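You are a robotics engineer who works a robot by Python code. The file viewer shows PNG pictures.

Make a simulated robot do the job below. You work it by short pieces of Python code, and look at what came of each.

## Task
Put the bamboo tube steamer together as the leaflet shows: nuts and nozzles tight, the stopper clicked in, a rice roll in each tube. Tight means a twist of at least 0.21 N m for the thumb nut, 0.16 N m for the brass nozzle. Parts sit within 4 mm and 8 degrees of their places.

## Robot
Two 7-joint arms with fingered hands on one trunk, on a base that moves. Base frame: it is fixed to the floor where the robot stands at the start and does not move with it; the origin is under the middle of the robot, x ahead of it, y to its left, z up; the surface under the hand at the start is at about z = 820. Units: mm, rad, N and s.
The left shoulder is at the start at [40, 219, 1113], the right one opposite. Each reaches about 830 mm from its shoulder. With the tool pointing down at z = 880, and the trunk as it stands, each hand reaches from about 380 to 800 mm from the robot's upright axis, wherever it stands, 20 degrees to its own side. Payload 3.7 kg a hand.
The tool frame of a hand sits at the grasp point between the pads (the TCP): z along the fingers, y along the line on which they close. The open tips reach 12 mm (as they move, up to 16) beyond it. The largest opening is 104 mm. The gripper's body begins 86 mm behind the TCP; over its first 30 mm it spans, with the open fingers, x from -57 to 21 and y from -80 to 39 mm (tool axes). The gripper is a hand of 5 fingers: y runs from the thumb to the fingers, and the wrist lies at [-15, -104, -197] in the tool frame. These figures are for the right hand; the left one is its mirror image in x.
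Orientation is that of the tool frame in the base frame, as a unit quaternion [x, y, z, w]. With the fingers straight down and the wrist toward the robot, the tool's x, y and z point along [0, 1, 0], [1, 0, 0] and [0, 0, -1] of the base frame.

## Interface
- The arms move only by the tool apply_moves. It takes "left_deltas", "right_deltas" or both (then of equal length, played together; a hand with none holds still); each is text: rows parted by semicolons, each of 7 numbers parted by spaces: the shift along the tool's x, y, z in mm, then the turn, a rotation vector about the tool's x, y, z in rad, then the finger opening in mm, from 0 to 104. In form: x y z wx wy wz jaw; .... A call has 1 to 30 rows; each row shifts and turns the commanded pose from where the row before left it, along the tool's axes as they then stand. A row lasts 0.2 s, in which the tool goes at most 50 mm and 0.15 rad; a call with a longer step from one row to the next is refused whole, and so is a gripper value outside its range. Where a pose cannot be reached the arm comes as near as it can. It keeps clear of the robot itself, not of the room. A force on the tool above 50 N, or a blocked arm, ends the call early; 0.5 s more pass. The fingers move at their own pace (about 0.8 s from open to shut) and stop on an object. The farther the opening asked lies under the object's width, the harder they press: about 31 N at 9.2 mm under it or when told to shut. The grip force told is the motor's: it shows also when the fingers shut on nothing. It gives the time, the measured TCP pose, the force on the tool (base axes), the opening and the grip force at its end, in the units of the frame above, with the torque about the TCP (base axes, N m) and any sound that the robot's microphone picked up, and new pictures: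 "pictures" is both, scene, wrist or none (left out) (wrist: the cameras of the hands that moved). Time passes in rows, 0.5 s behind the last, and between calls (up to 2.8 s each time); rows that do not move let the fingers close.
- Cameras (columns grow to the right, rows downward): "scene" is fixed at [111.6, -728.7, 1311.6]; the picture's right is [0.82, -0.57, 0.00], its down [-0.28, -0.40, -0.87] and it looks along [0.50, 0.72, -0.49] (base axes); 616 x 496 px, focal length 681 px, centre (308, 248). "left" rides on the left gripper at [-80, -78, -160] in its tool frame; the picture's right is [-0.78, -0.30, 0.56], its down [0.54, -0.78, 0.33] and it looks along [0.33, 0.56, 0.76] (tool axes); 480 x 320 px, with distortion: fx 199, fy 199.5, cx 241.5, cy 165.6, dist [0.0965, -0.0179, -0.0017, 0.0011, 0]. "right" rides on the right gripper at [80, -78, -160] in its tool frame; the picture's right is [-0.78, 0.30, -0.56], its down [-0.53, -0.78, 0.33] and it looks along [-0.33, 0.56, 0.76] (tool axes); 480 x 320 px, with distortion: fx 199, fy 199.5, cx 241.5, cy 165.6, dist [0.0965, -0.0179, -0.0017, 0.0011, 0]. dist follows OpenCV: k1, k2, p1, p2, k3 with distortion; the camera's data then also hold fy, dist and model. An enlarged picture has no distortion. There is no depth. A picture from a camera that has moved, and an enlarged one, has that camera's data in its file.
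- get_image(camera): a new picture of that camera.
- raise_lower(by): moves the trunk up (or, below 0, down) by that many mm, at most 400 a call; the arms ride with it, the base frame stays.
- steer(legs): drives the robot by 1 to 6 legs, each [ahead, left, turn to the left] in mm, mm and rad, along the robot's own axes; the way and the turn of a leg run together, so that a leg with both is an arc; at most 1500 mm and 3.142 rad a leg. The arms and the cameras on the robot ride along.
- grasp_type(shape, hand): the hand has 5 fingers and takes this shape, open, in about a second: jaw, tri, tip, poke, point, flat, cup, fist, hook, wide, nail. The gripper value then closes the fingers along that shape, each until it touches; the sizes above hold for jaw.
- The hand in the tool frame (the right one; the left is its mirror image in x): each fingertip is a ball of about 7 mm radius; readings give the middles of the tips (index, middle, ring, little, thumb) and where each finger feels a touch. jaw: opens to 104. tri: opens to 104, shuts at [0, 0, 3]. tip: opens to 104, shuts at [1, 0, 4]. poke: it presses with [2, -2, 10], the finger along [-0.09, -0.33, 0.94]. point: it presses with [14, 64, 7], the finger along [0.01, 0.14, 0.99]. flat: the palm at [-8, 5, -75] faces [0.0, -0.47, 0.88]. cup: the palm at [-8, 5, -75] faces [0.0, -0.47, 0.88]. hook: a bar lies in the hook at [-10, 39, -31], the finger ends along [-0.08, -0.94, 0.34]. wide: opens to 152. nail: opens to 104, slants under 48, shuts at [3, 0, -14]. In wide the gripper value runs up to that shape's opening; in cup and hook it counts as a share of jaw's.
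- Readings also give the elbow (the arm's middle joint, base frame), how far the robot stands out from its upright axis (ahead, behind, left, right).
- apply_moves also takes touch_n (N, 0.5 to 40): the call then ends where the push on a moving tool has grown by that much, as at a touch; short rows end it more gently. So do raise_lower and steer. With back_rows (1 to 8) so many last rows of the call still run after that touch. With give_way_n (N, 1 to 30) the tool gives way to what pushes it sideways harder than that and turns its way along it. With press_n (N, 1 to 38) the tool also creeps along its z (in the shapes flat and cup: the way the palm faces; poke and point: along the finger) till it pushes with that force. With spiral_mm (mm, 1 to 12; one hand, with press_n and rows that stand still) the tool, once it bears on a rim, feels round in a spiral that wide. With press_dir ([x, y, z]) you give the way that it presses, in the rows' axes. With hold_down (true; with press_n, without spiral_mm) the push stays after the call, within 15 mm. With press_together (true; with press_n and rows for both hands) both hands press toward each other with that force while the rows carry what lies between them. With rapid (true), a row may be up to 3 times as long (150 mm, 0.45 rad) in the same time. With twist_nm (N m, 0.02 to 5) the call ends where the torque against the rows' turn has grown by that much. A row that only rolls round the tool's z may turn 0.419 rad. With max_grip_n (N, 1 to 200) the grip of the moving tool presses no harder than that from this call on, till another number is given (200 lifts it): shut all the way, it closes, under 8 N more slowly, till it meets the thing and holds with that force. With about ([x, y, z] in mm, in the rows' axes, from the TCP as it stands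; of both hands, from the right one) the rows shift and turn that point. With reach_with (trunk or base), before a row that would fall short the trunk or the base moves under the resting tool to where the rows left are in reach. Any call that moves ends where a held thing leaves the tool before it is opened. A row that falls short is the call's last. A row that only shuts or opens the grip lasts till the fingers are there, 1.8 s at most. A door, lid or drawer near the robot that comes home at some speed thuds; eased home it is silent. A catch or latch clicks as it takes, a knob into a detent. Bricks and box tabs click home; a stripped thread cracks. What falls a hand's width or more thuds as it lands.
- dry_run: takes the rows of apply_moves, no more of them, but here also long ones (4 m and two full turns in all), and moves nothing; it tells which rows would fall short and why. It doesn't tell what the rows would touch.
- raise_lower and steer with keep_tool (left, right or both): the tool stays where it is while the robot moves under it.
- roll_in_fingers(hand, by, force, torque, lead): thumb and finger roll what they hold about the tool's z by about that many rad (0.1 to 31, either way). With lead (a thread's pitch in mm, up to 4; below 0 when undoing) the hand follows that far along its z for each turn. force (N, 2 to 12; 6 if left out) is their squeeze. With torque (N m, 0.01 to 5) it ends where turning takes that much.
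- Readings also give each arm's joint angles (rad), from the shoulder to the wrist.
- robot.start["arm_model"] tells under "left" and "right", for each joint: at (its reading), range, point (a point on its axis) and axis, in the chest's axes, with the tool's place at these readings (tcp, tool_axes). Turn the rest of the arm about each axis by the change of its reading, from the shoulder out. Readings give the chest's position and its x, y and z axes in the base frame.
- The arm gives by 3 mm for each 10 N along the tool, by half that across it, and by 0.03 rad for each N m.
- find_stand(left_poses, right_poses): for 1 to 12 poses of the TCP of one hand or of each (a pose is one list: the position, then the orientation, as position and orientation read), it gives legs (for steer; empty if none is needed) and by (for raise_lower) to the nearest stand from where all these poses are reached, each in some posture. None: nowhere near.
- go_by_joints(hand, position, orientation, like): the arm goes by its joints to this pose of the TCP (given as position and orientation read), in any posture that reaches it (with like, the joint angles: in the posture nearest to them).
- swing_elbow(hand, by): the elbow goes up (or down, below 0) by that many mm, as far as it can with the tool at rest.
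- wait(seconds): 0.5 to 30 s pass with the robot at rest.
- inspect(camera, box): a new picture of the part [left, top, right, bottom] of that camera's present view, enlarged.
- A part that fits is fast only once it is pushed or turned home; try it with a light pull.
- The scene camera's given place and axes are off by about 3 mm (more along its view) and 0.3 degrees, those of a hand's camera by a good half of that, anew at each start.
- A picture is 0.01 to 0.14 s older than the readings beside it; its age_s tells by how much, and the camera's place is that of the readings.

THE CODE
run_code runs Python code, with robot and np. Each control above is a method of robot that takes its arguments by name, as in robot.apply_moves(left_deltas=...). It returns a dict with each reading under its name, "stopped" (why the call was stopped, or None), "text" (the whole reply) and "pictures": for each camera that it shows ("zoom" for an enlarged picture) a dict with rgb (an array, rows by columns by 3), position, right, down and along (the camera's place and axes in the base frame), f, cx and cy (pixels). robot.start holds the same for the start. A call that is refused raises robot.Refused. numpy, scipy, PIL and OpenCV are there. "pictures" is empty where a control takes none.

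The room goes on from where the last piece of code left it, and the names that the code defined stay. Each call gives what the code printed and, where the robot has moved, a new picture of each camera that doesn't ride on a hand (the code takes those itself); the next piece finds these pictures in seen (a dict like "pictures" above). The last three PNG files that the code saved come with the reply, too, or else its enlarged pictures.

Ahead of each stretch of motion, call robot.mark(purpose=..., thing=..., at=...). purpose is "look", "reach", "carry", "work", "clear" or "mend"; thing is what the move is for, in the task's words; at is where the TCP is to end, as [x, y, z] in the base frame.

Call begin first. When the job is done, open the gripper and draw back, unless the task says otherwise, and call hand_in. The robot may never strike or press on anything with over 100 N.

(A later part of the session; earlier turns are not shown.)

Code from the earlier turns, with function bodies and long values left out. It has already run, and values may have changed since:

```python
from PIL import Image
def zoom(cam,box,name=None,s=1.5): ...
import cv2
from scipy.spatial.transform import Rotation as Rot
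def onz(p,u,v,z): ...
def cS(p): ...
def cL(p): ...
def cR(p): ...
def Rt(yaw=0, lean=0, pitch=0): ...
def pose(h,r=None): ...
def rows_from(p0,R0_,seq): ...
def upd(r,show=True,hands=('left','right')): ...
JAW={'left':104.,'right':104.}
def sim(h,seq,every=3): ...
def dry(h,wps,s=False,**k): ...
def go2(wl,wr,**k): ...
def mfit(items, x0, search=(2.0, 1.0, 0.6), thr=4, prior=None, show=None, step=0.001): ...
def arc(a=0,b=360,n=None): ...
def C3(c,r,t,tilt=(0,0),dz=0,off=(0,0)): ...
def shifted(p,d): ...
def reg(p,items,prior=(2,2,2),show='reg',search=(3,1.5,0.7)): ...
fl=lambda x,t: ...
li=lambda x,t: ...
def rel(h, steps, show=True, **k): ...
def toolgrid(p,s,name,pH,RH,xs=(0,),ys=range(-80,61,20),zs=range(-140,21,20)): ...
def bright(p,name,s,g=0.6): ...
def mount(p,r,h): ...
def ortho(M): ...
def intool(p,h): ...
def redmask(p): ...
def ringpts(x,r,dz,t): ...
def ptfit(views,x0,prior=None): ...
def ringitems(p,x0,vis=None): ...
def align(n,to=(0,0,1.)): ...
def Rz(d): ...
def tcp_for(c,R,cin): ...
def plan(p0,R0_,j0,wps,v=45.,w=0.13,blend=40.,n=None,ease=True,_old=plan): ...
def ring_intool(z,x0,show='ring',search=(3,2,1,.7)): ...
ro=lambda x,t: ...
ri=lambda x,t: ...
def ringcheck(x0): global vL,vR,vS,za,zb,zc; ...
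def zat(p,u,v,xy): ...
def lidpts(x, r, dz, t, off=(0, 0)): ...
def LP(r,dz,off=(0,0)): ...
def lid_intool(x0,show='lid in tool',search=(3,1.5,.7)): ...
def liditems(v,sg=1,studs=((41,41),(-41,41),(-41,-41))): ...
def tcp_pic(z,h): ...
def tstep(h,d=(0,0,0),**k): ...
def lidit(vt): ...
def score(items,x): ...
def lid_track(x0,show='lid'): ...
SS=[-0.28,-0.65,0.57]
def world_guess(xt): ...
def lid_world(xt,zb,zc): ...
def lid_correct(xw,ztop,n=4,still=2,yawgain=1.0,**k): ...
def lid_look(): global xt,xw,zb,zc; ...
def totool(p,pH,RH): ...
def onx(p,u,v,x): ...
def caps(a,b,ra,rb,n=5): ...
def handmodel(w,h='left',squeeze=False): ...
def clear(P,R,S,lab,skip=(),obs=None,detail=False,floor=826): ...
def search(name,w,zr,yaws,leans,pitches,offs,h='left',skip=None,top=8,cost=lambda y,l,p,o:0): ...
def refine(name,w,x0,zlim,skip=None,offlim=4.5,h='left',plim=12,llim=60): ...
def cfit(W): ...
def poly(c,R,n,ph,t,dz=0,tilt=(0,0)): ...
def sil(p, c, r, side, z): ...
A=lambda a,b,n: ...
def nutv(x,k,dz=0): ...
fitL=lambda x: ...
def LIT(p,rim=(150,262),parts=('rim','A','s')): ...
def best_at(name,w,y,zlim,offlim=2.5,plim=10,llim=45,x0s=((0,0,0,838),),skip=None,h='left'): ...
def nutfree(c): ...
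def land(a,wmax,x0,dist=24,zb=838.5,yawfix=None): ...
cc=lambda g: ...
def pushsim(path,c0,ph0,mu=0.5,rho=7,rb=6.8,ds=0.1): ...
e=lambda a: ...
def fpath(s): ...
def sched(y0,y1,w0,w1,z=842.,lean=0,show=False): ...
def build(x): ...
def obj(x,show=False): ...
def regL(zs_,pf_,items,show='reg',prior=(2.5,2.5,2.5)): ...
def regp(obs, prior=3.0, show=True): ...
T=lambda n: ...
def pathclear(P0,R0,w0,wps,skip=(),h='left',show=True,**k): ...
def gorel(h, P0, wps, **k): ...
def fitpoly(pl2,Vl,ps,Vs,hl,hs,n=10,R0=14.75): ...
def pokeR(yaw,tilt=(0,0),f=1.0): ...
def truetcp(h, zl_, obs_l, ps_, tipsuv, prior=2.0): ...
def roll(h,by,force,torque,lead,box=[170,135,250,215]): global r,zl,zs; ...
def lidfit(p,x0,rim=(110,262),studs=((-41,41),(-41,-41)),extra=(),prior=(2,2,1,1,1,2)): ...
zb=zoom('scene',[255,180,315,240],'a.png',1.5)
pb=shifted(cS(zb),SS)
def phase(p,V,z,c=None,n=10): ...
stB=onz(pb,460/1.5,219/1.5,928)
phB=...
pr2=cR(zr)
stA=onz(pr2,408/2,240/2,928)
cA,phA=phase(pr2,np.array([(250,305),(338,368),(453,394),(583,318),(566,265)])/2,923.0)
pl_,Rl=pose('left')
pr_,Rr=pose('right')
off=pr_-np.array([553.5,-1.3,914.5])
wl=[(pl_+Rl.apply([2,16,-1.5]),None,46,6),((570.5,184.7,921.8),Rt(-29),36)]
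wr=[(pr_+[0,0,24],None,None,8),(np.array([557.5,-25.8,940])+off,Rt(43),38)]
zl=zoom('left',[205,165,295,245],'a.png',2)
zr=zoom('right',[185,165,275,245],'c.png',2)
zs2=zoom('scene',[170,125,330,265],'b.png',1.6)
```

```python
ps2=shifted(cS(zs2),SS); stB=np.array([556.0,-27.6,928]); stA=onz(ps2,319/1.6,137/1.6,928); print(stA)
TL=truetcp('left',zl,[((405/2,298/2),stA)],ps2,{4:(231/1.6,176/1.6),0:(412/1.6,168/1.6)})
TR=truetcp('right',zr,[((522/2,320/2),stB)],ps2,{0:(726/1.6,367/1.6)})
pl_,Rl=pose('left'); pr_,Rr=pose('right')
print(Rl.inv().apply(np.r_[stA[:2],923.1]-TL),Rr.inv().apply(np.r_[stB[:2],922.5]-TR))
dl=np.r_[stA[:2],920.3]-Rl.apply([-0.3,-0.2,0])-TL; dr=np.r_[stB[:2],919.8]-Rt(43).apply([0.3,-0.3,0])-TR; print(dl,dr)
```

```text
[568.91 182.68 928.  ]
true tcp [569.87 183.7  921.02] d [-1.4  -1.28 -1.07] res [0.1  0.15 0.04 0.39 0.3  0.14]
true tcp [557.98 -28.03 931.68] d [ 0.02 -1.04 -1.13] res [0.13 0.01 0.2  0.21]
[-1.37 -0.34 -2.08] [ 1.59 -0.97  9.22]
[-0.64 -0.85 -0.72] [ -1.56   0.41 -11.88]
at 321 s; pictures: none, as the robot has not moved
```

```python
def rel2(sl,sr,show=True,**k):
    out={}
    for h,steps in (('left',sl),('right',sr)):
        p,R=pose(h); seq=[]; P=p.copy(); Q=R
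        for s in steps:
            w=s[1] if len(s)>1 and s[1] is not None else (0,0,0); j=s[2] if len(s)>2 else (seq[-1][2] if seq else JAW[h])
            P=P+np.array(s[0],float); Q=Rot.from_rotvec(w)*Q; seq.append((P,Q,j))
        out[h+'_deltas']=rows_from(p,R,seq); JAW[h]=seq[-1][2]
    return upd(robot.apply_moves(**out,**k),show)
wr_=(Rt(43)*Rr.inv()).as_rotvec(); Z=(0,0,0)
r=rel2([(dl,None,36),(Z,None,36),(Z,None,36)]+[(Z,None,0)]*5,[(dr*[1,1,.55],wr_,38),(dr*[0,0,.45],None,38),(Z,None,38)]+[(Z,None,0)]*5,max_grip_n=9)
print(r['left_fingertips'][0],r['left_fingertips'][4],r['right_fingertips'][0],r['right_fingertips'][4])
zl=zoom('left',[205,165,295,245],'a.png',2)
zr=zoom('right',[185,165,275,245],'c.png',2)
```

```text
left p [569.7 182.2 920.2] yaw -29.1 z [-0. -0. -1.] F [-2.6, -0.3, 0.2] T [-0.01, 0.01, 0.0] w 26.7 g 8.3 elb [294.6, 470.0, 1106.2] q [0.731, 1.114, -0.939, 2.173, 0.92, -1.052, 0.496]
right p [557.2 -26.3 921.1] yaw 43.3 z [-0.01 -0.   -1.  ] F [1.2, -0.3, 0.2] T [-0.03, -0.01, 0.01] w 26.7 g 4.8 elb [452.0, -400.7, 1157.4] q [1.372, 0.571, -1.677, 2.061, -2.32, 1.021, -2.22]
  * left_mean force : [-0.41, -0.23, 0.27]
  * left_touch : [[1.5, 14.9, 4.3], None, None, None, [0.8, -14.5, 2.6]]
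  * right_mean force : [0.01, -0.32, -0.07]
  * right_touch : [[0.5, 15.0, 3.9], None, None, None, [0.9, -13.8, 2.6]]
  * left joints allow a turn about the tool's z of : [3.491, -2.269]
  * right joints allow a turn about the tool's z of : [5.585, -0.524]
  t 324.6 chest [143.7, -22.8, 1213.1]
[-0.1, 20.0, 4.0] [-0.2, -20.0, 2.9] [-0.5, 19.4, 4.1] [0.3, -20.9, 2.9]
at 325 s; pictures: scene, a.png, c.png
```

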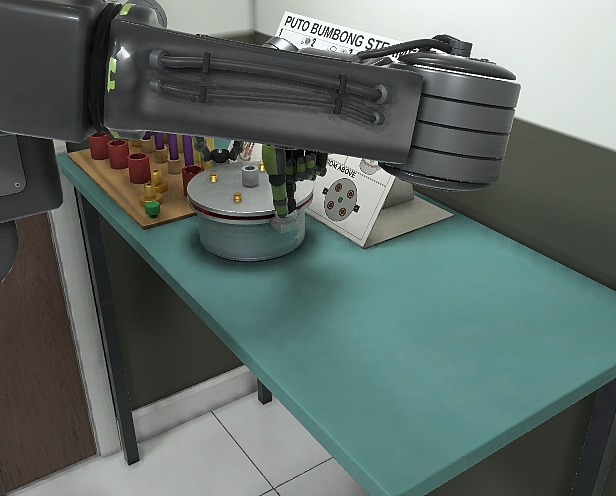

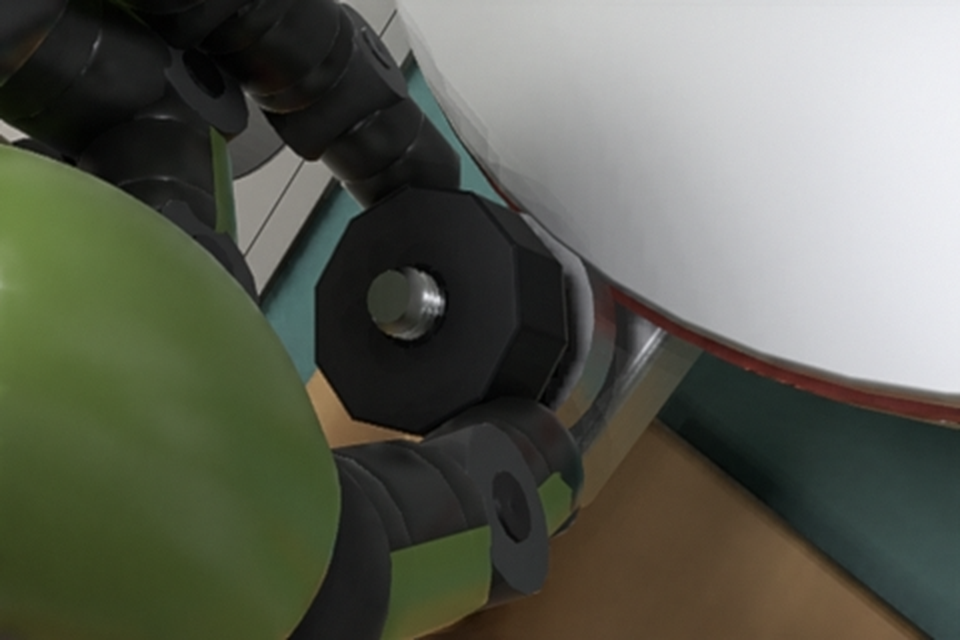

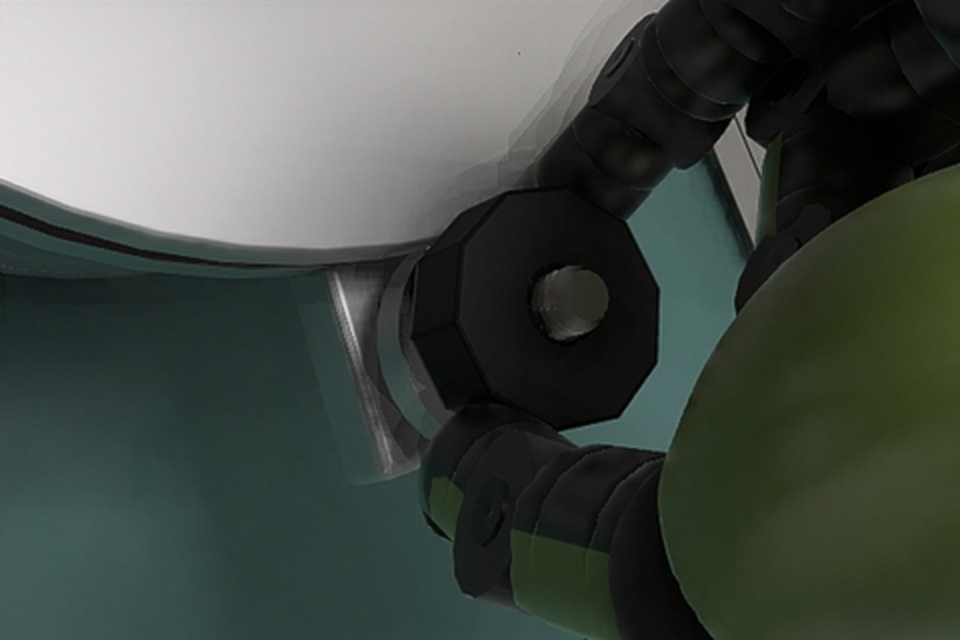

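```python
robot.mark(purpose='mend',thing='pot (slide it back to its place)',at=[543,156,921])
dd=np.array([-26.5,-27.5,0]); prof=np.array([.6,1,1,1,1,1,1,1,.6]); prof/=prof.sum()
r=rel2([(dd*f,) for f in prof],[(dd*f,) for f in prof])
print(r['left_fingertips'][0],r['left_fingertips'][4],r['right_fingertips'][0],r['right_fingertips'][4])
zl=zoom('left',[205,165,295,245],'a.png',2)
zr=zoom('right',[185,165,275,245],'c.png',2)
zs2=zoom('scene',[170,135,330,275],'b.png',1.6)
```

```text
left p [544.1 156.4 920.6] yaw -29.1 z [-0. -0. -1.] F [2.4, 0.1, 0.9] T [-0.05, -0.03, -0.02] w 22.9 g 9.0 elb [301.0, 462.1, 1094.3] q [0.707, 1.075, -0.953, 2.283, 0.815, -1.133, 0.618]
right p [530.6 -51.5 920.9] yaw 43.5 z [-0.01  0.   -1.  ] F [3.4, 5.0, 0.2] T [0.05, -0.03, -0.02] w 27.9 g 8.9 elb [434.2, -427.4, 1156.1] q [1.356, 0.675, -1.688, 2.192, -2.37, 1.035, -2.19]
  * left_touch : [[1.0, 14.1, 3.4], None, None, None, [1.4, -9.9, 1.7]]
  * right_touch : [[1.5, 18.1, 4.2], None, None, None, [1.6, -10.9, 1.4]]
  * left joints allow a turn about the tool's z of : [3.665, -1.047]
  * right joints allow a turn about the tool's z of : [5.585, -0.524]
  t 326.9 chest [145.4, -22.8, 1211.9]
[-1.0, 18.8, 4.0] [0.7, -16.3, 2.7] [0.0, 22.2, 3.4] [0.4, -16.8, 2.4]
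at 327 s; pictures: scene, a.png, c.png, b.png
```

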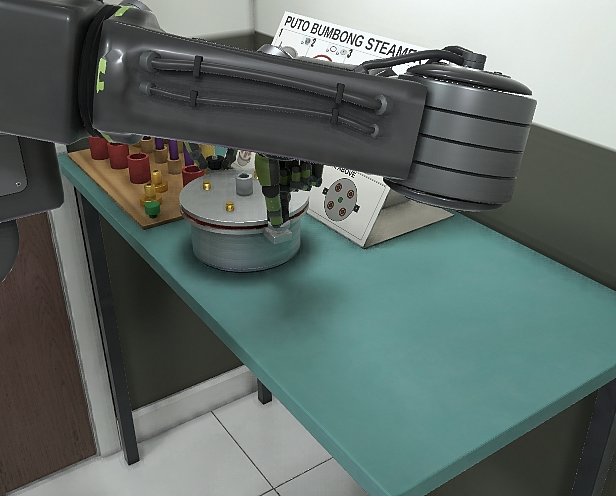

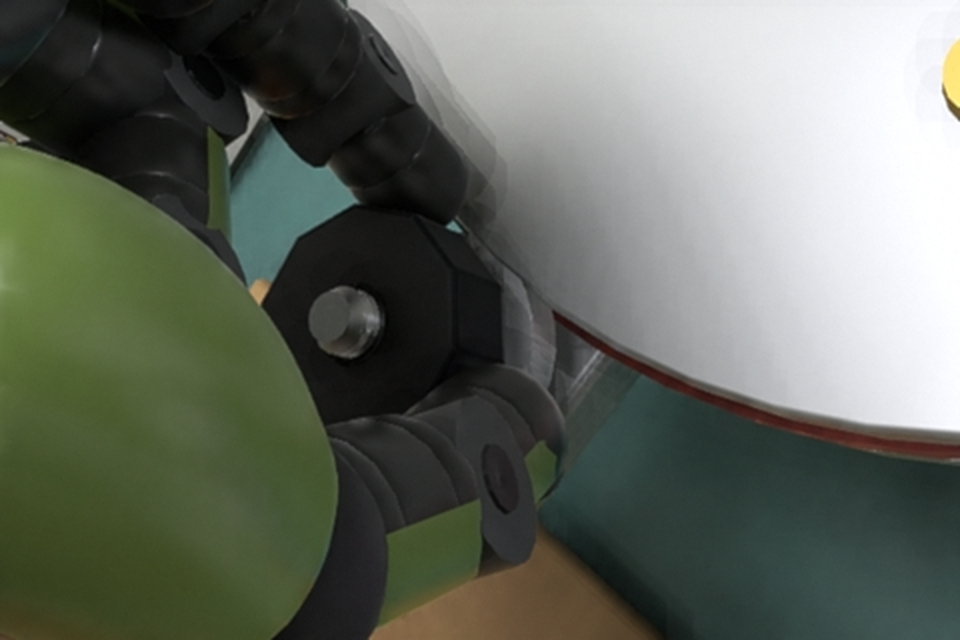

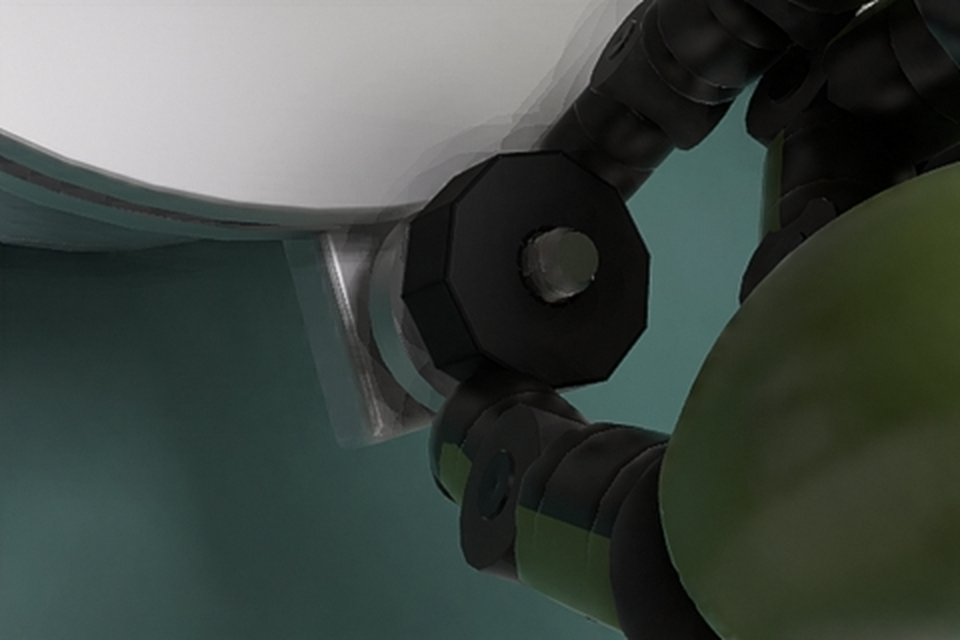

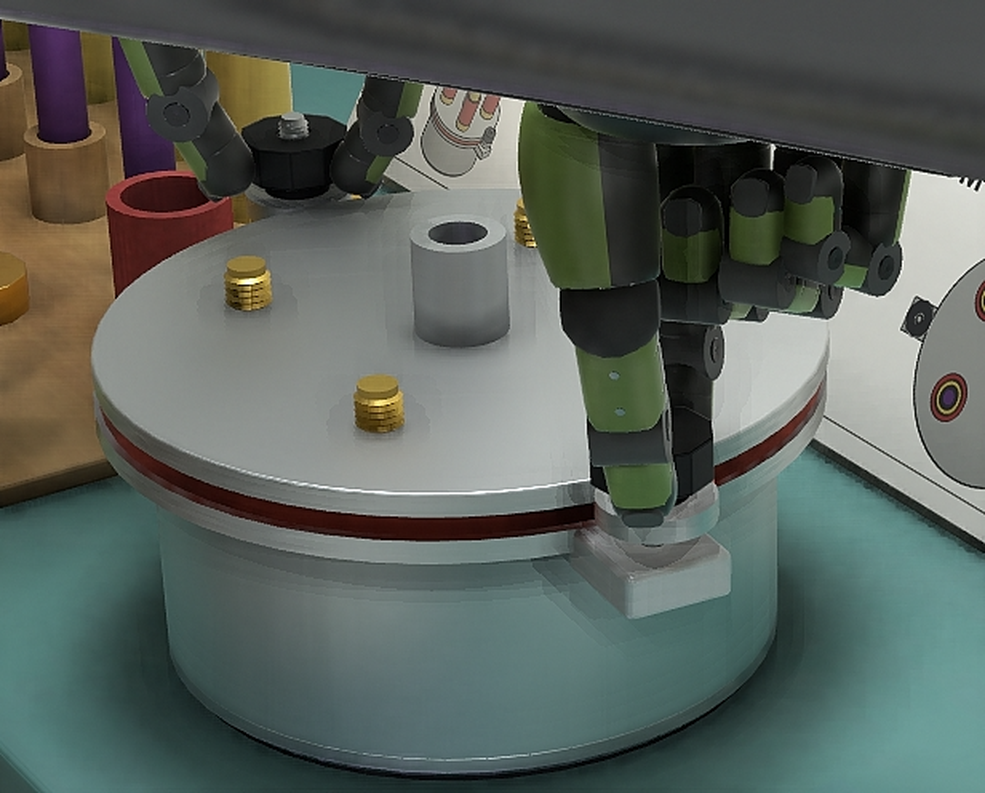

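```python
zl2=zoom('left',[205,165,295,245],'a.png',2)
zr2=zoom('right',[185,165,275,245],'c.png',2)
zs2=zoom('scene',[170,135,330,275],'b.png',1.6)
print(cv2.phaseCorrelate(cv2.cvtColor(zl['rgb'],cv2.COLOR_RGB2GRAY).astype(np.float32)[:,260:],cv2.cvtColor(zl2['rgb'],cv2.COLOR_RGB2GRAY).astype(np.float32)[:,260:]))
```

```text
((0.4968831679373267, -0.005957533124387737), 0.9945838024351332)
at 327 s; pictures: a.png, c.png, b.png
```

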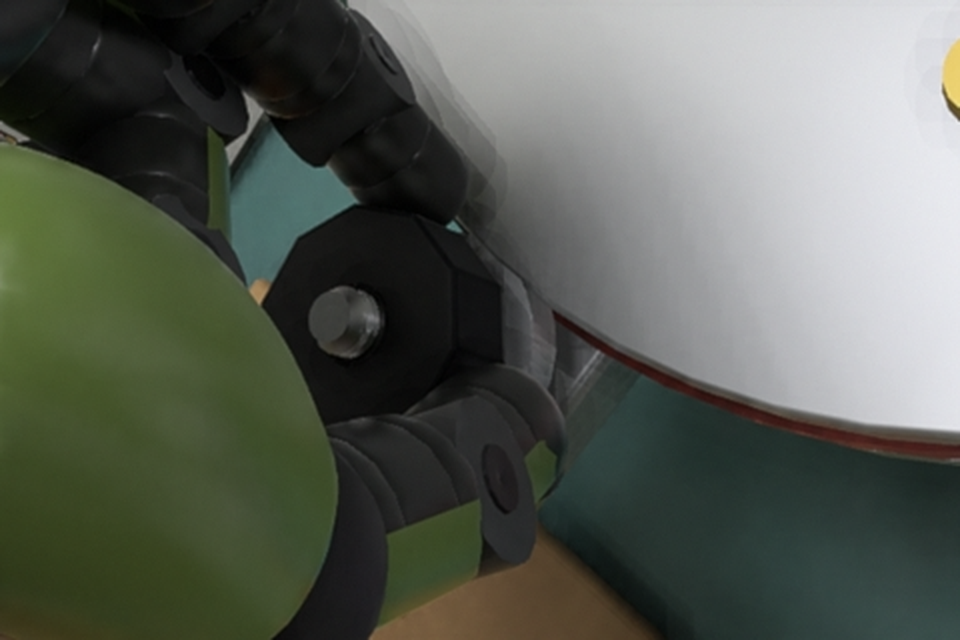

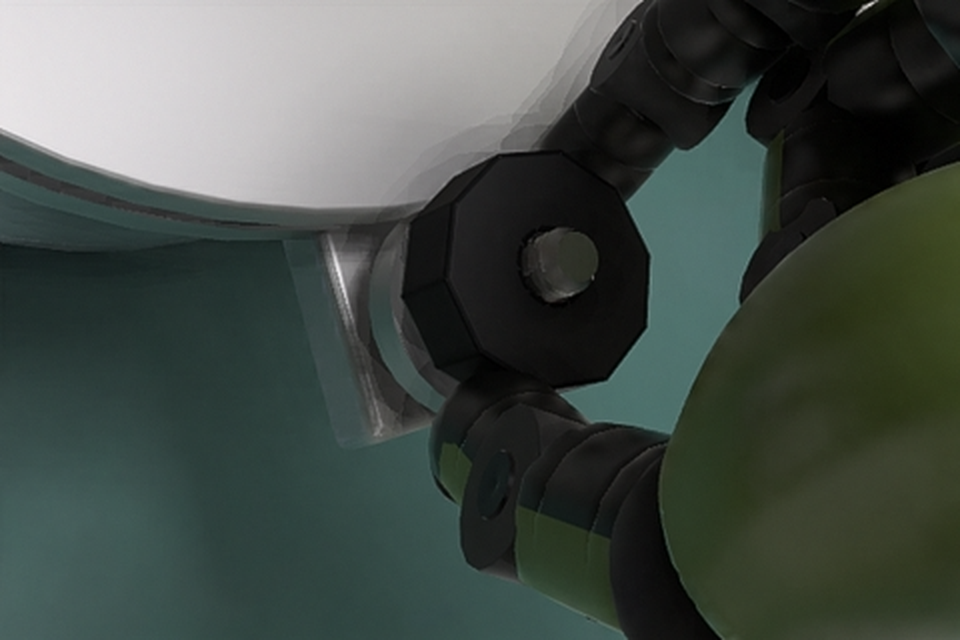

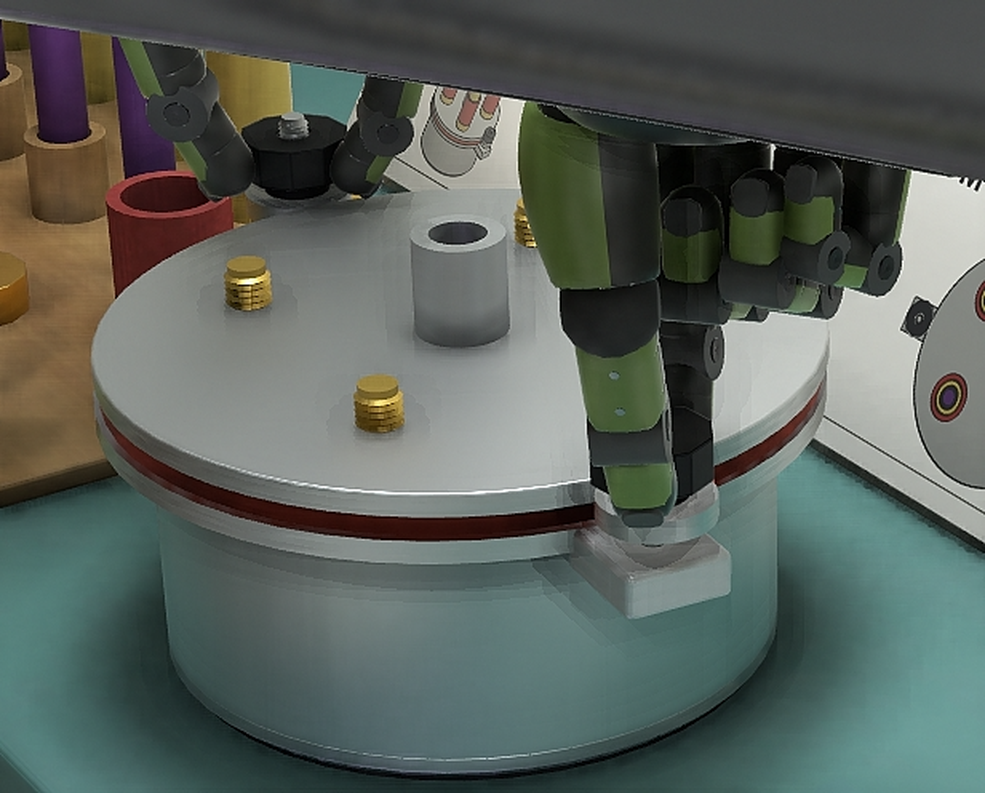

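```python
ps2=shifted(cS(zs2),SS); stA=onz(ps2,291/1.6,118/1.6,928); print('A',stA)
pt=cL(intool(zl2,'left')); cT=onz(pt,352/2,320/2,-2.9); print(cT)
cc_,ph=phase(pt,np.array([(298,238),(359,205),(419,215),(455,265),(452,340),(262,304)])/2,-2.9,c=cT[:2])
ptr=cR(intool(zr2,'right')); cTr=onz(ptr,548/2,266/2,-2.7); print(cTr)
cc_,phr=phase(ptr,np.array([(502,152),(563,151),(622,188),(650,255),(647,329),(608,380),(480,354),(445,281),(455,202)])/2,-2.7,c=cTr[:2])
pl_,Rl=pose('left'); pr_,Rr=pose('right')
# vertex phase in the tool frame: 0 means flats square to the pinch; tool-frame angles run clockwise from above
dl=Rl.apply([cT[0]+0.3,cT[1]+0.2,0]); wl_=Rl.apply([0,0,np.radians(ph)]); dr=Rr.apply([cTr[0]-0.3,cTr[1]+0.0,0])*0.9; print(dl,np.degrees(wl_),dr)
```

```text
A [549.14 161.56 928.  ]
[ 8.49  2.71 -2.9 ]
centre [8.14 2.47] R 14.7 vertex phase 3.1 [ 2.  6.  7.  3.  1. 36.]
[ 4.07  3.54 -2.7 ]
centre [3.42 3.83] R 14.9 vertex phase 2.1 [ 6.  5.  5.  2.  1. 35. 35.  0.  3.]
[ 6.81  6.27 -0.02] [-0.01 -0.   -3.12] [-0.02  4.66  0.02]
at 327 s; pictures: none, as the robot has not moved
```

```python
r=robot.wait(seconds=1.5); upd(r)
print(r['left_fingertips'][0],r['left_fingertips'][4],r['right_fingertips'][0],r['right_fingertips'][4])
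zl3=zoom('left',[205,165,295,245],'a.png',2)
zr3=zoom('right',[185,165,275,245],'c.png',2)
```

```text
left p [543.9 156.  920.5] yaw -29.1 z [-0. -0. -1.] F [2.6, -1.0, 0.3] T [0.01, -0.01, 0.01] w 23.3 g 8.3 elb [296.6, 465.5, 1096.8] q [0.707, 1.075, -0.953, 2.283, 0.817, -1.133, 0.618]
right p [530.5 -51.7 921. ] yaw 43.5 z [-0.01  0.   -1.  ] F [3.2, 5.8, 0.1] T [0.04, -0.02, -0.03] w 27.3 g 9.1 elb [434.2, -427.4, 1156.1] q [1.356, 0.674, -1.688, 2.192, -2.368, 1.035, -2.19]
  * left_mean force : [2.42, -0.97, 0.07]
  * left_touch : [[1.2, 14.3, 3.2], None, None, None, [1.8, -10.0, 1.4]]
  * right_mean force : [3.22, 5.45, -0.17]
  * right_touch : [[1.7, 17.6, 4.1], None, None, None, [1.8, -11.0, 1.6]]
  t 328.4 chest [145.4, -22.9, 1211.9]
[0.4, 18.3, 4.7] [0.7, -16.3, 2.7] [0.0, 22.2, 3.4] [0.4, -16.8, 2.4]
at 328 s; pictures: scene, a.png, c.png
```

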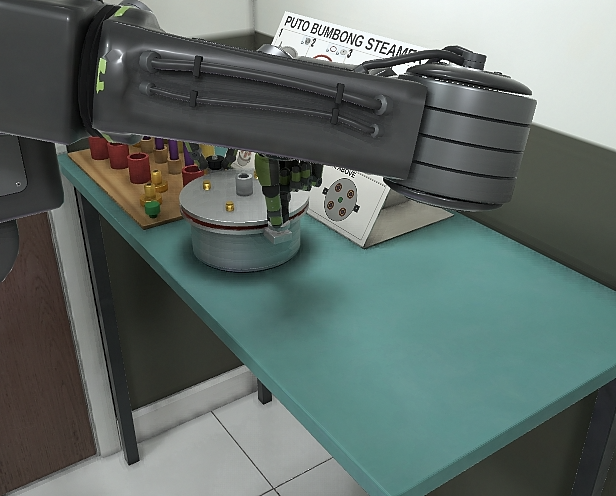

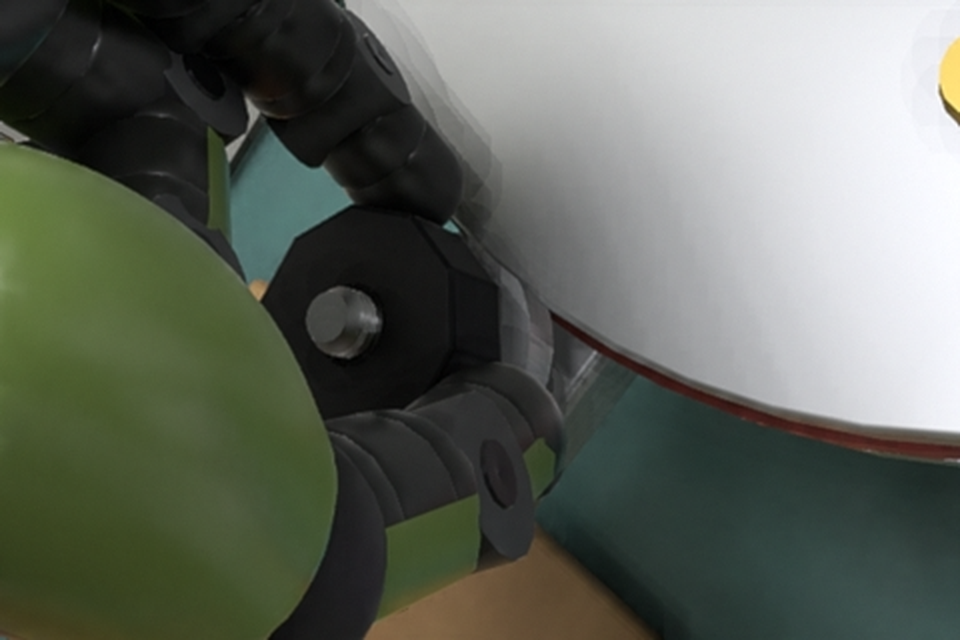

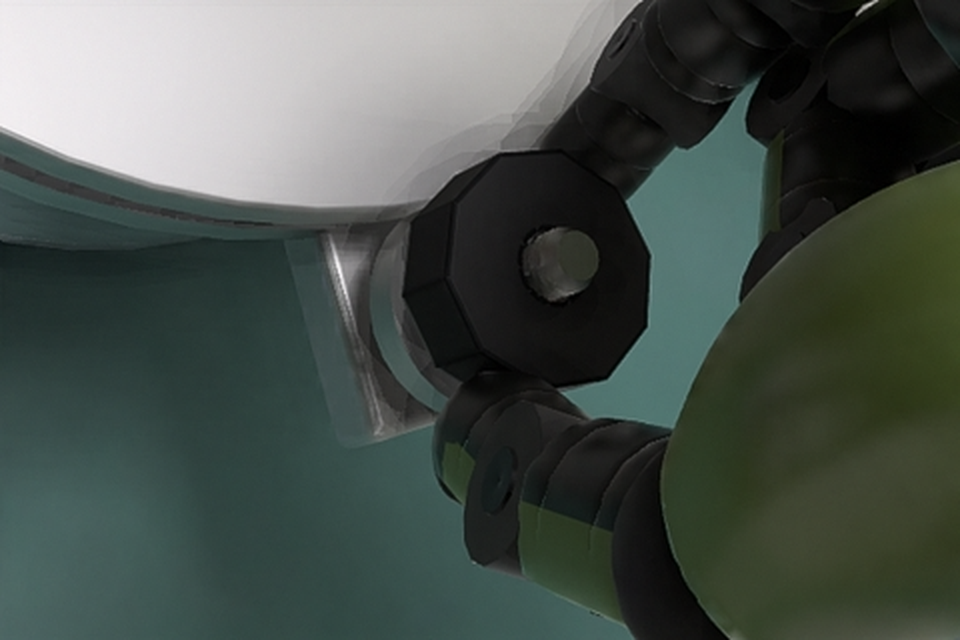

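```python
dl=Rl.apply([cT[0]+0.3,cT[1]-0.9,0]); dr=Rr.apply([cTr[0]-0.6,cTr[1]-1.0,0]); wl_=Rl.apply([0,0,np.radians(3)]); wr_=Rr.apply([0,0,np.radians(2)])
r=rel2([(Z,None,36),(dl,wl_,36),(Z,None,36)],[(Z,None,36),(dr,wr_,36),(Z,None,36)])
zl=zoom('left',[205,165,295,245],'a.png',2)
zr=zoom('right',[185,165,275,245],'c.png',2)
zs2=zoom('scene',[170,135,330,275],'b.png',1.6)
```

```text
left p [549.  162.3 921.1] yaw -31.7 z [-0.   -0.01 -1.  ] F [0.6, -0.4, 0.0] T [-0.01, 0.02, 0.01] w 38.4 g 0.1 elb [295.9, 466.8, 1102.2] q [0.721, 1.096, -0.949, 2.241, 0.89, -1.082, 0.522]
right p [528.8 -50.2 922. ] yaw 41.2 z [ 0. -0. -1.] F [-0.3, 0.4, -0.3] T [0.0, -0.03, -0.03] w 34.4 g 0.0 elb [439.8, -421.7, 1153.6] q [1.347, 0.654, -1.681, 2.199, -2.398, 1.086, -2.133]
  * right_touch : [[2.3, 18.2, 3.8], None, None, None, None]
  * left joints allow a turn about the tool's z of : [3.665, -2.094]
  * right joints allow a turn about the tool's z of : [5.585, -0.524]
  t 330.5 chest [143.4, -22.9, 1212.9]
at 330 s; pictures: scene, a.png, c.png, b.png
```

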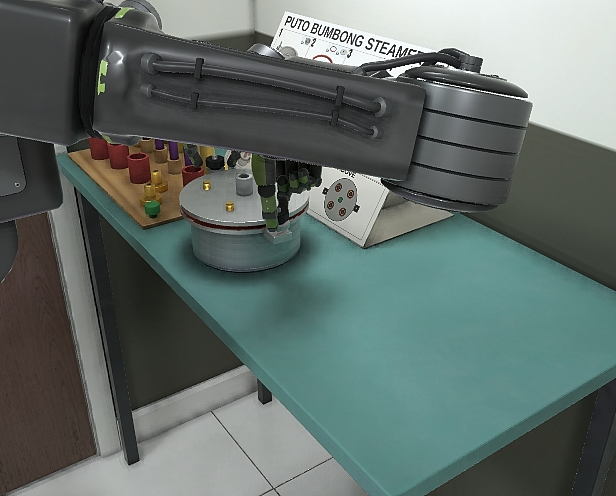

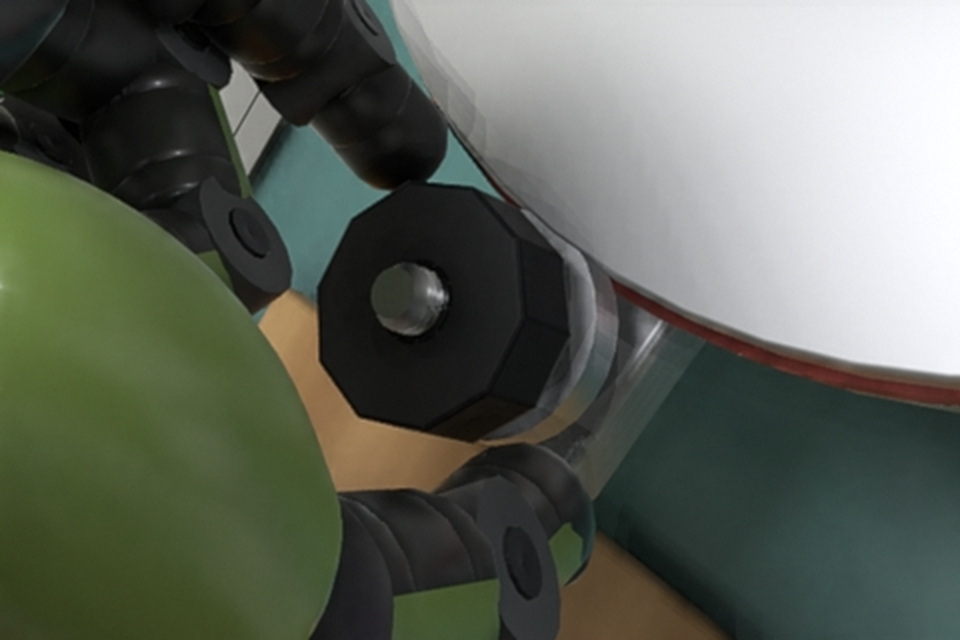

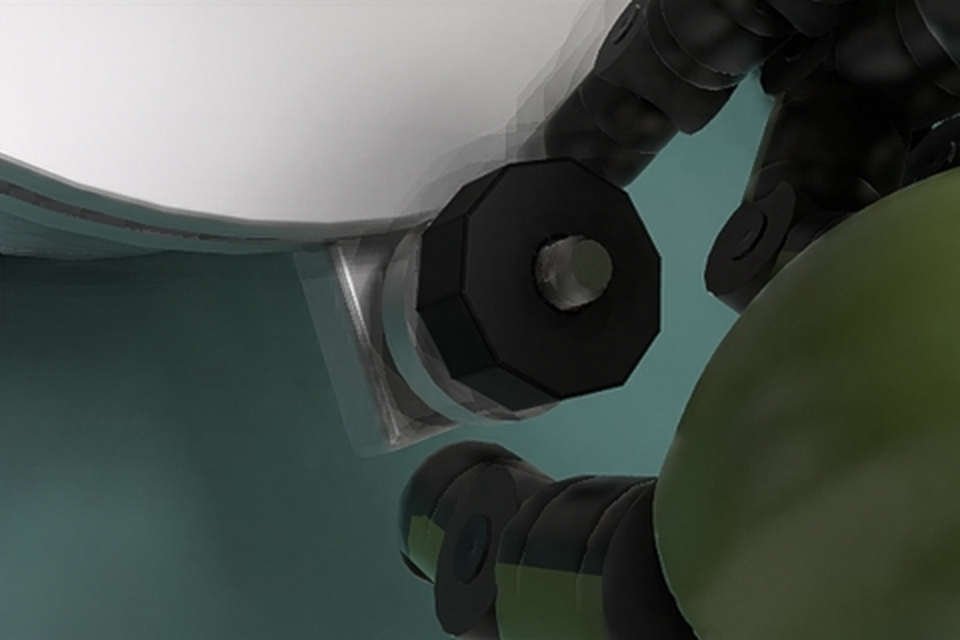

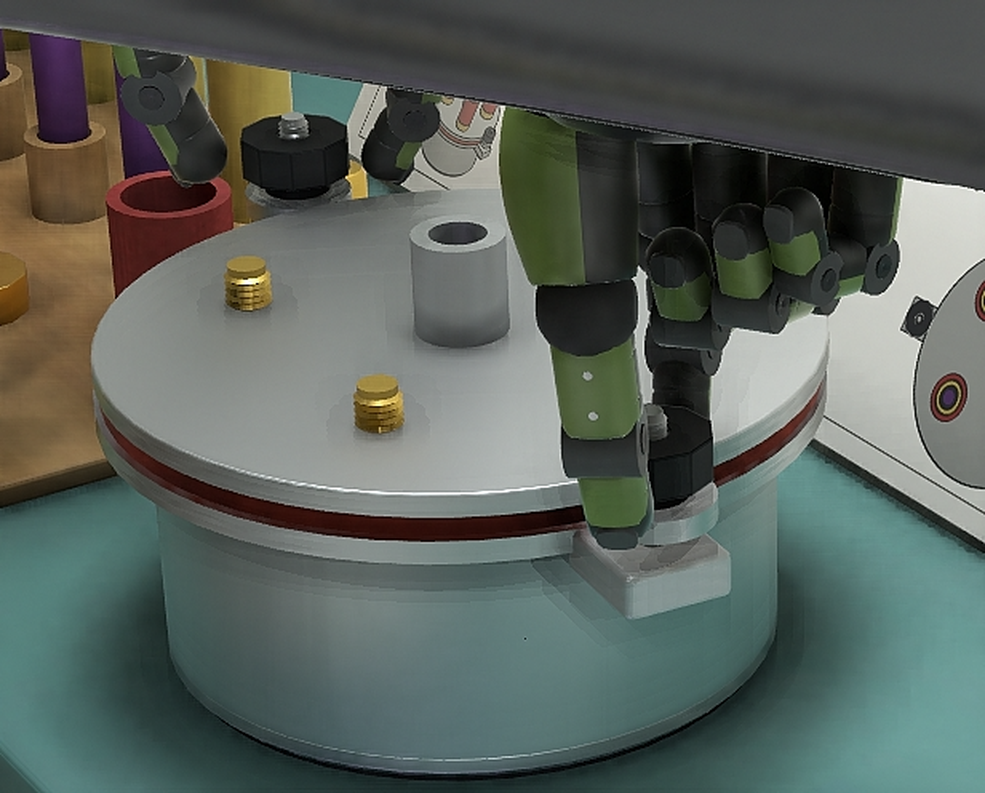

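```python
cTr=onz(cR(intool(zr,'right')),560/2,274/2,-2.5); cT=onz(cL(intool(zl,'left')),417/2,300/2,-2.9); print(cTr,cT)
pl_,Rl=pose('left'); pr_,Rr=pose('right')
dr=Rr.apply([cTr[0]-0.3,cTr[1]-0.0,0]); dl=Rl.apply([cT[0]+0.3,cT[1]-0.0,0])
robot.mark(purpose='work',thing='thumb nuts (hold one, tighten the other)',at=[549,162,921])
r=rel2([(dl,None,36),(Z,None,36)]+[(Z,None,0)]*4,[(dr,None,36),(Z,None,36)]+[(Z,None,0)]*4,max_grip_n=10)
def tw(h,deg,n,still=1,**k):
    rows=['0 0 0 0 0 %.5f %.1f'%(np.radians(deg)/n,JAW[h])]*n+['0 0 0 0 0 0 %.1f'%JAW[h]]*still
    r=robot.apply_moves(**{h+'_deltas':'; '.join(rows)},**k); upd(r,hands=(h,)); print('tips',r[h+'_fingertips'][0],r[h+'_fingertips'][4]); return r
def look2():
    global zl,zr
    zl=zoom('left',[205,165,295,245],'a.png',2); zr=zoom('right',[185,165,275,245],'c.png',2)
look2(); im0=(zl['rgb'],zr['rgb'])
Image.fromarray(np.concatenate(im0,1)).save('b.png')
if 'left_touch' in r and r['left_gripper_width']>24:
    r=tw('left',30,8,twist_nm=0.24); look2()
```

```text
[ 2.11  3.58 -2.5 ] [-0.7   0.51 -2.9 ]
left p [549.4 162.  920.8] yaw -31.8 z [-0.01 -0.01 -1.  ] F [-0.1, -0.7, -0.1] T [0.0, -0.01, -0.05] w 25.5 g 9.5 elb [297.3, 465.2, 1100.6] q [0.719, 1.093, -0.951, 2.243, 0.887, -1.086, 0.525]
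right p [530.4 -46.1 920.5] yaw 41.2 z [ 0. -0. -1.] F [0.2, 1.6, 0.4] T [-0.02, -0.01, -0.03] w 25.0 g 4.9 elb [442.9, -417.6, 1147.6] q [1.347, 0.639, -1.681, 2.189, -2.398, 1.087, -2.131]
  * left_mean force : [-0.04, -0.8, -0.13]
  * left_touch : [[1.3, 15.5, 3.7], None, None, None, [1.3, -14.9, 2.3]]
  * right_mean force : [-0.35, 0.63, -0.02]
  * right_touch : [[-0.8, 14.9, 3.9], None, None, None, [-0.6, -15.6, 3.2]]
  * left joints allow a turn about the tool's z of : [3.665, -2.094]
  * right joints allow a turn about the tool's z of : [5.585, -0.524]
  t 333.1 chest [143.2, -22.8, 1212.9]
left p [547.7 162.6 920.2] yaw -61.8 z [-0.   -0.01 -1.  ] F [-3.0, -1.2, -0.3] T [0.01, 0.01, 0.05] w 26.6 g 9.9 elb [301.9, 471.5, 1113.0] q [0.798, 1.103, -0.976, 2.063, 1.398, -0.986, -0.271]
  * left_touch : [[0.6, 14.3, 3.5], None, None, None, [1.8, -15.0, 2.4]]
  * right_touch : [[-1.3, 14.7, 3.4], None, None, None, [-0.9, -15.0, 3.5]]
  * left joints allow a turn about the tool's z of : [3.142, -2.618]
  t 335.1 chest [143.1, -22.5, 1212.9]
tips [-0.3, 18.5, 3.3] [-0.9, -19.9, 3.0]
at 335 s; pictures: scene, b.png, a.png, c.png
```

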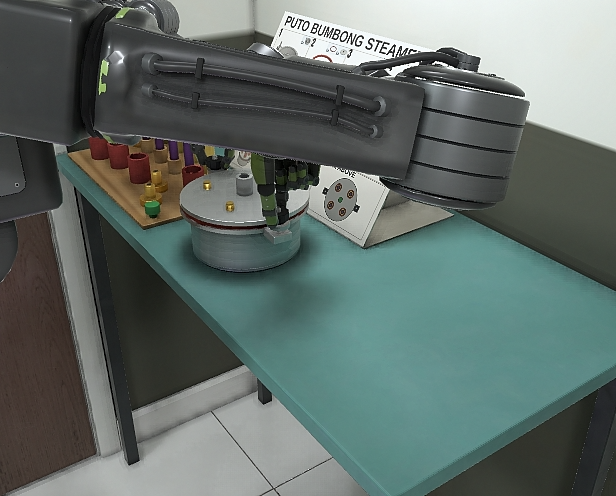

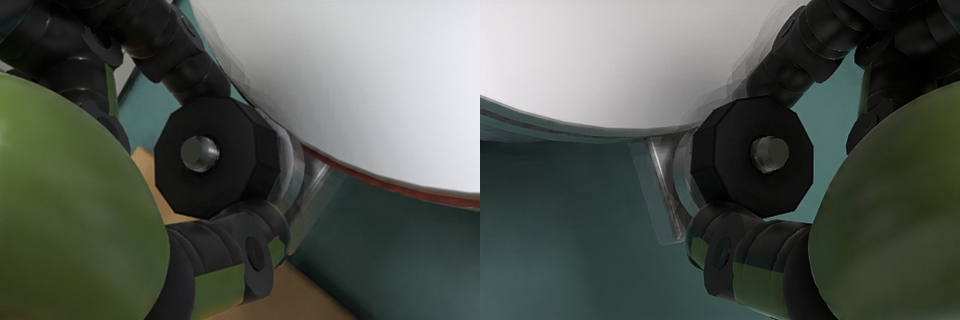

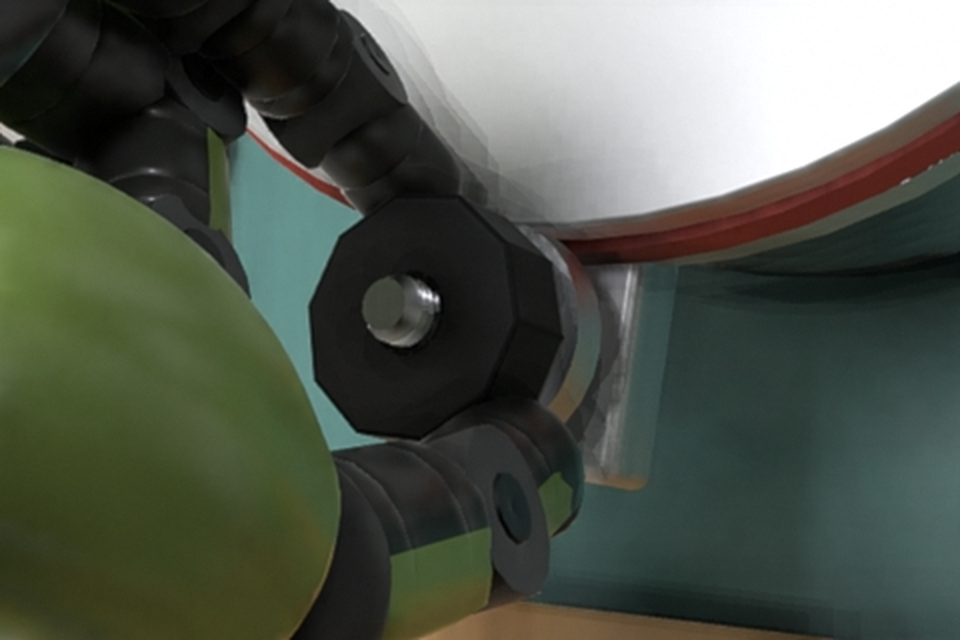

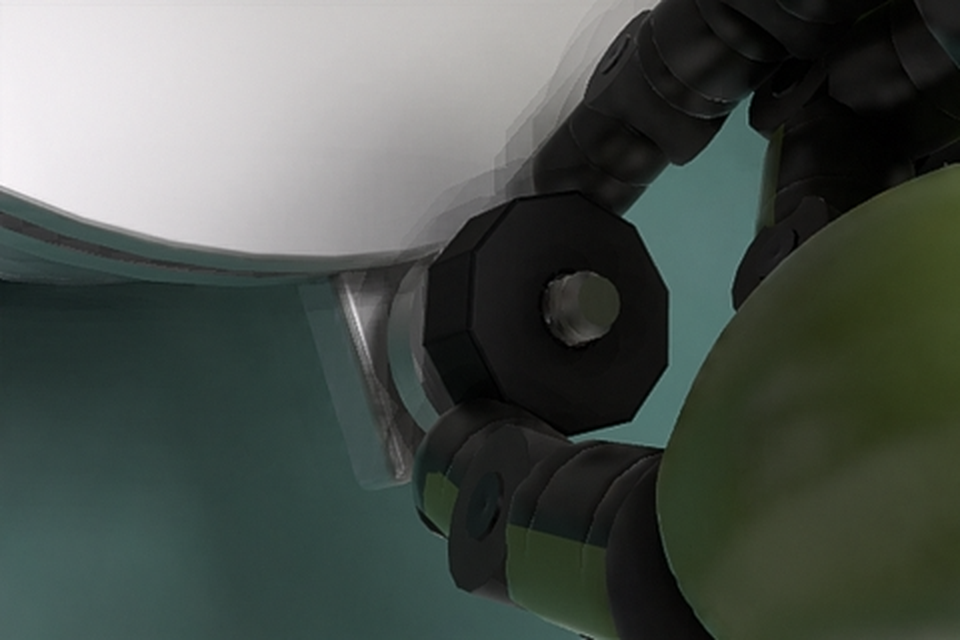

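```python
def drytw(h,deg,n):
    rows=['0 0 0 0 0 %.5f %.1f'%(np.radians(deg)/n,JAW[h])]*n
    print(robot.dry_run(**{h+'_deltas':'; '.join(rows)})['text'].split('\n')[0])
    p,R=pose(h); sim(h,[(p,R*Rot.from_rotvec([0,0,np.radians(deg)*(i+1)/n]),0) for i in range(n)],every=4)
drytw('left',90,13)
r=tw('left',78,11,twist_nm=0.2); look2()
zs2=zoom('scene',[170,135,330,275],'b.png',1.6)
```

```text
every row is in reach
   0 [548. 163. 920.] e0.0 elb [ 309.  467. 1110.] [ 0.82  1.08 -0.98  2.    1.51 -1.02 -0.46]
   4 [548. 163. 920.] e0.0 elb [ 342.  444. 1100.] [ 0.9   0.96 -0.99  1.8   1.76 -1.29 -1.02]
   8 [548. 163. 920.] e0.0 elb [ 381.  412. 1096.] [ 0.99  0.81 -1.04  1.62  1.84 -1.59 -1.44]
   12 [548. 163. 920.] e0.0 elb [ 415.  378. 1099.] [ 1.08  0.67 -1.12  1.49  1.82 -1.85 -1.81]
left p [548.8 162.1 921.2] yaw -139.8 z [-0.  0. -1.] F [0.6, 0.5, -0.2] T [0.0, 0.02, 0.13] w 23.7 g 9.9 elb [400.4, 389.6, 1098.1] q [1.04, 0.728, -1.075, 1.545, 1.826, -1.756, -1.644]
  * left_touch : [[-1.1, 12.9, 3.9], None, None, None, [-0.3, -14.7, 3.2]]
  * right_touch : [[-1.2, 15.1, 4.7], None, None, None, [-0.9, -15.1, 3.4]]
  * left joints allow a turn about the tool's z of : [1.745, -4.014]
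  t 338.0 chest [144.9, -24.0, 1212.4]
tips [-1.2, 17.8, 3.7] [0.0, -21.0, 3.7]
at 338 s; pictures: scene, a.png, c.png, b.png
```

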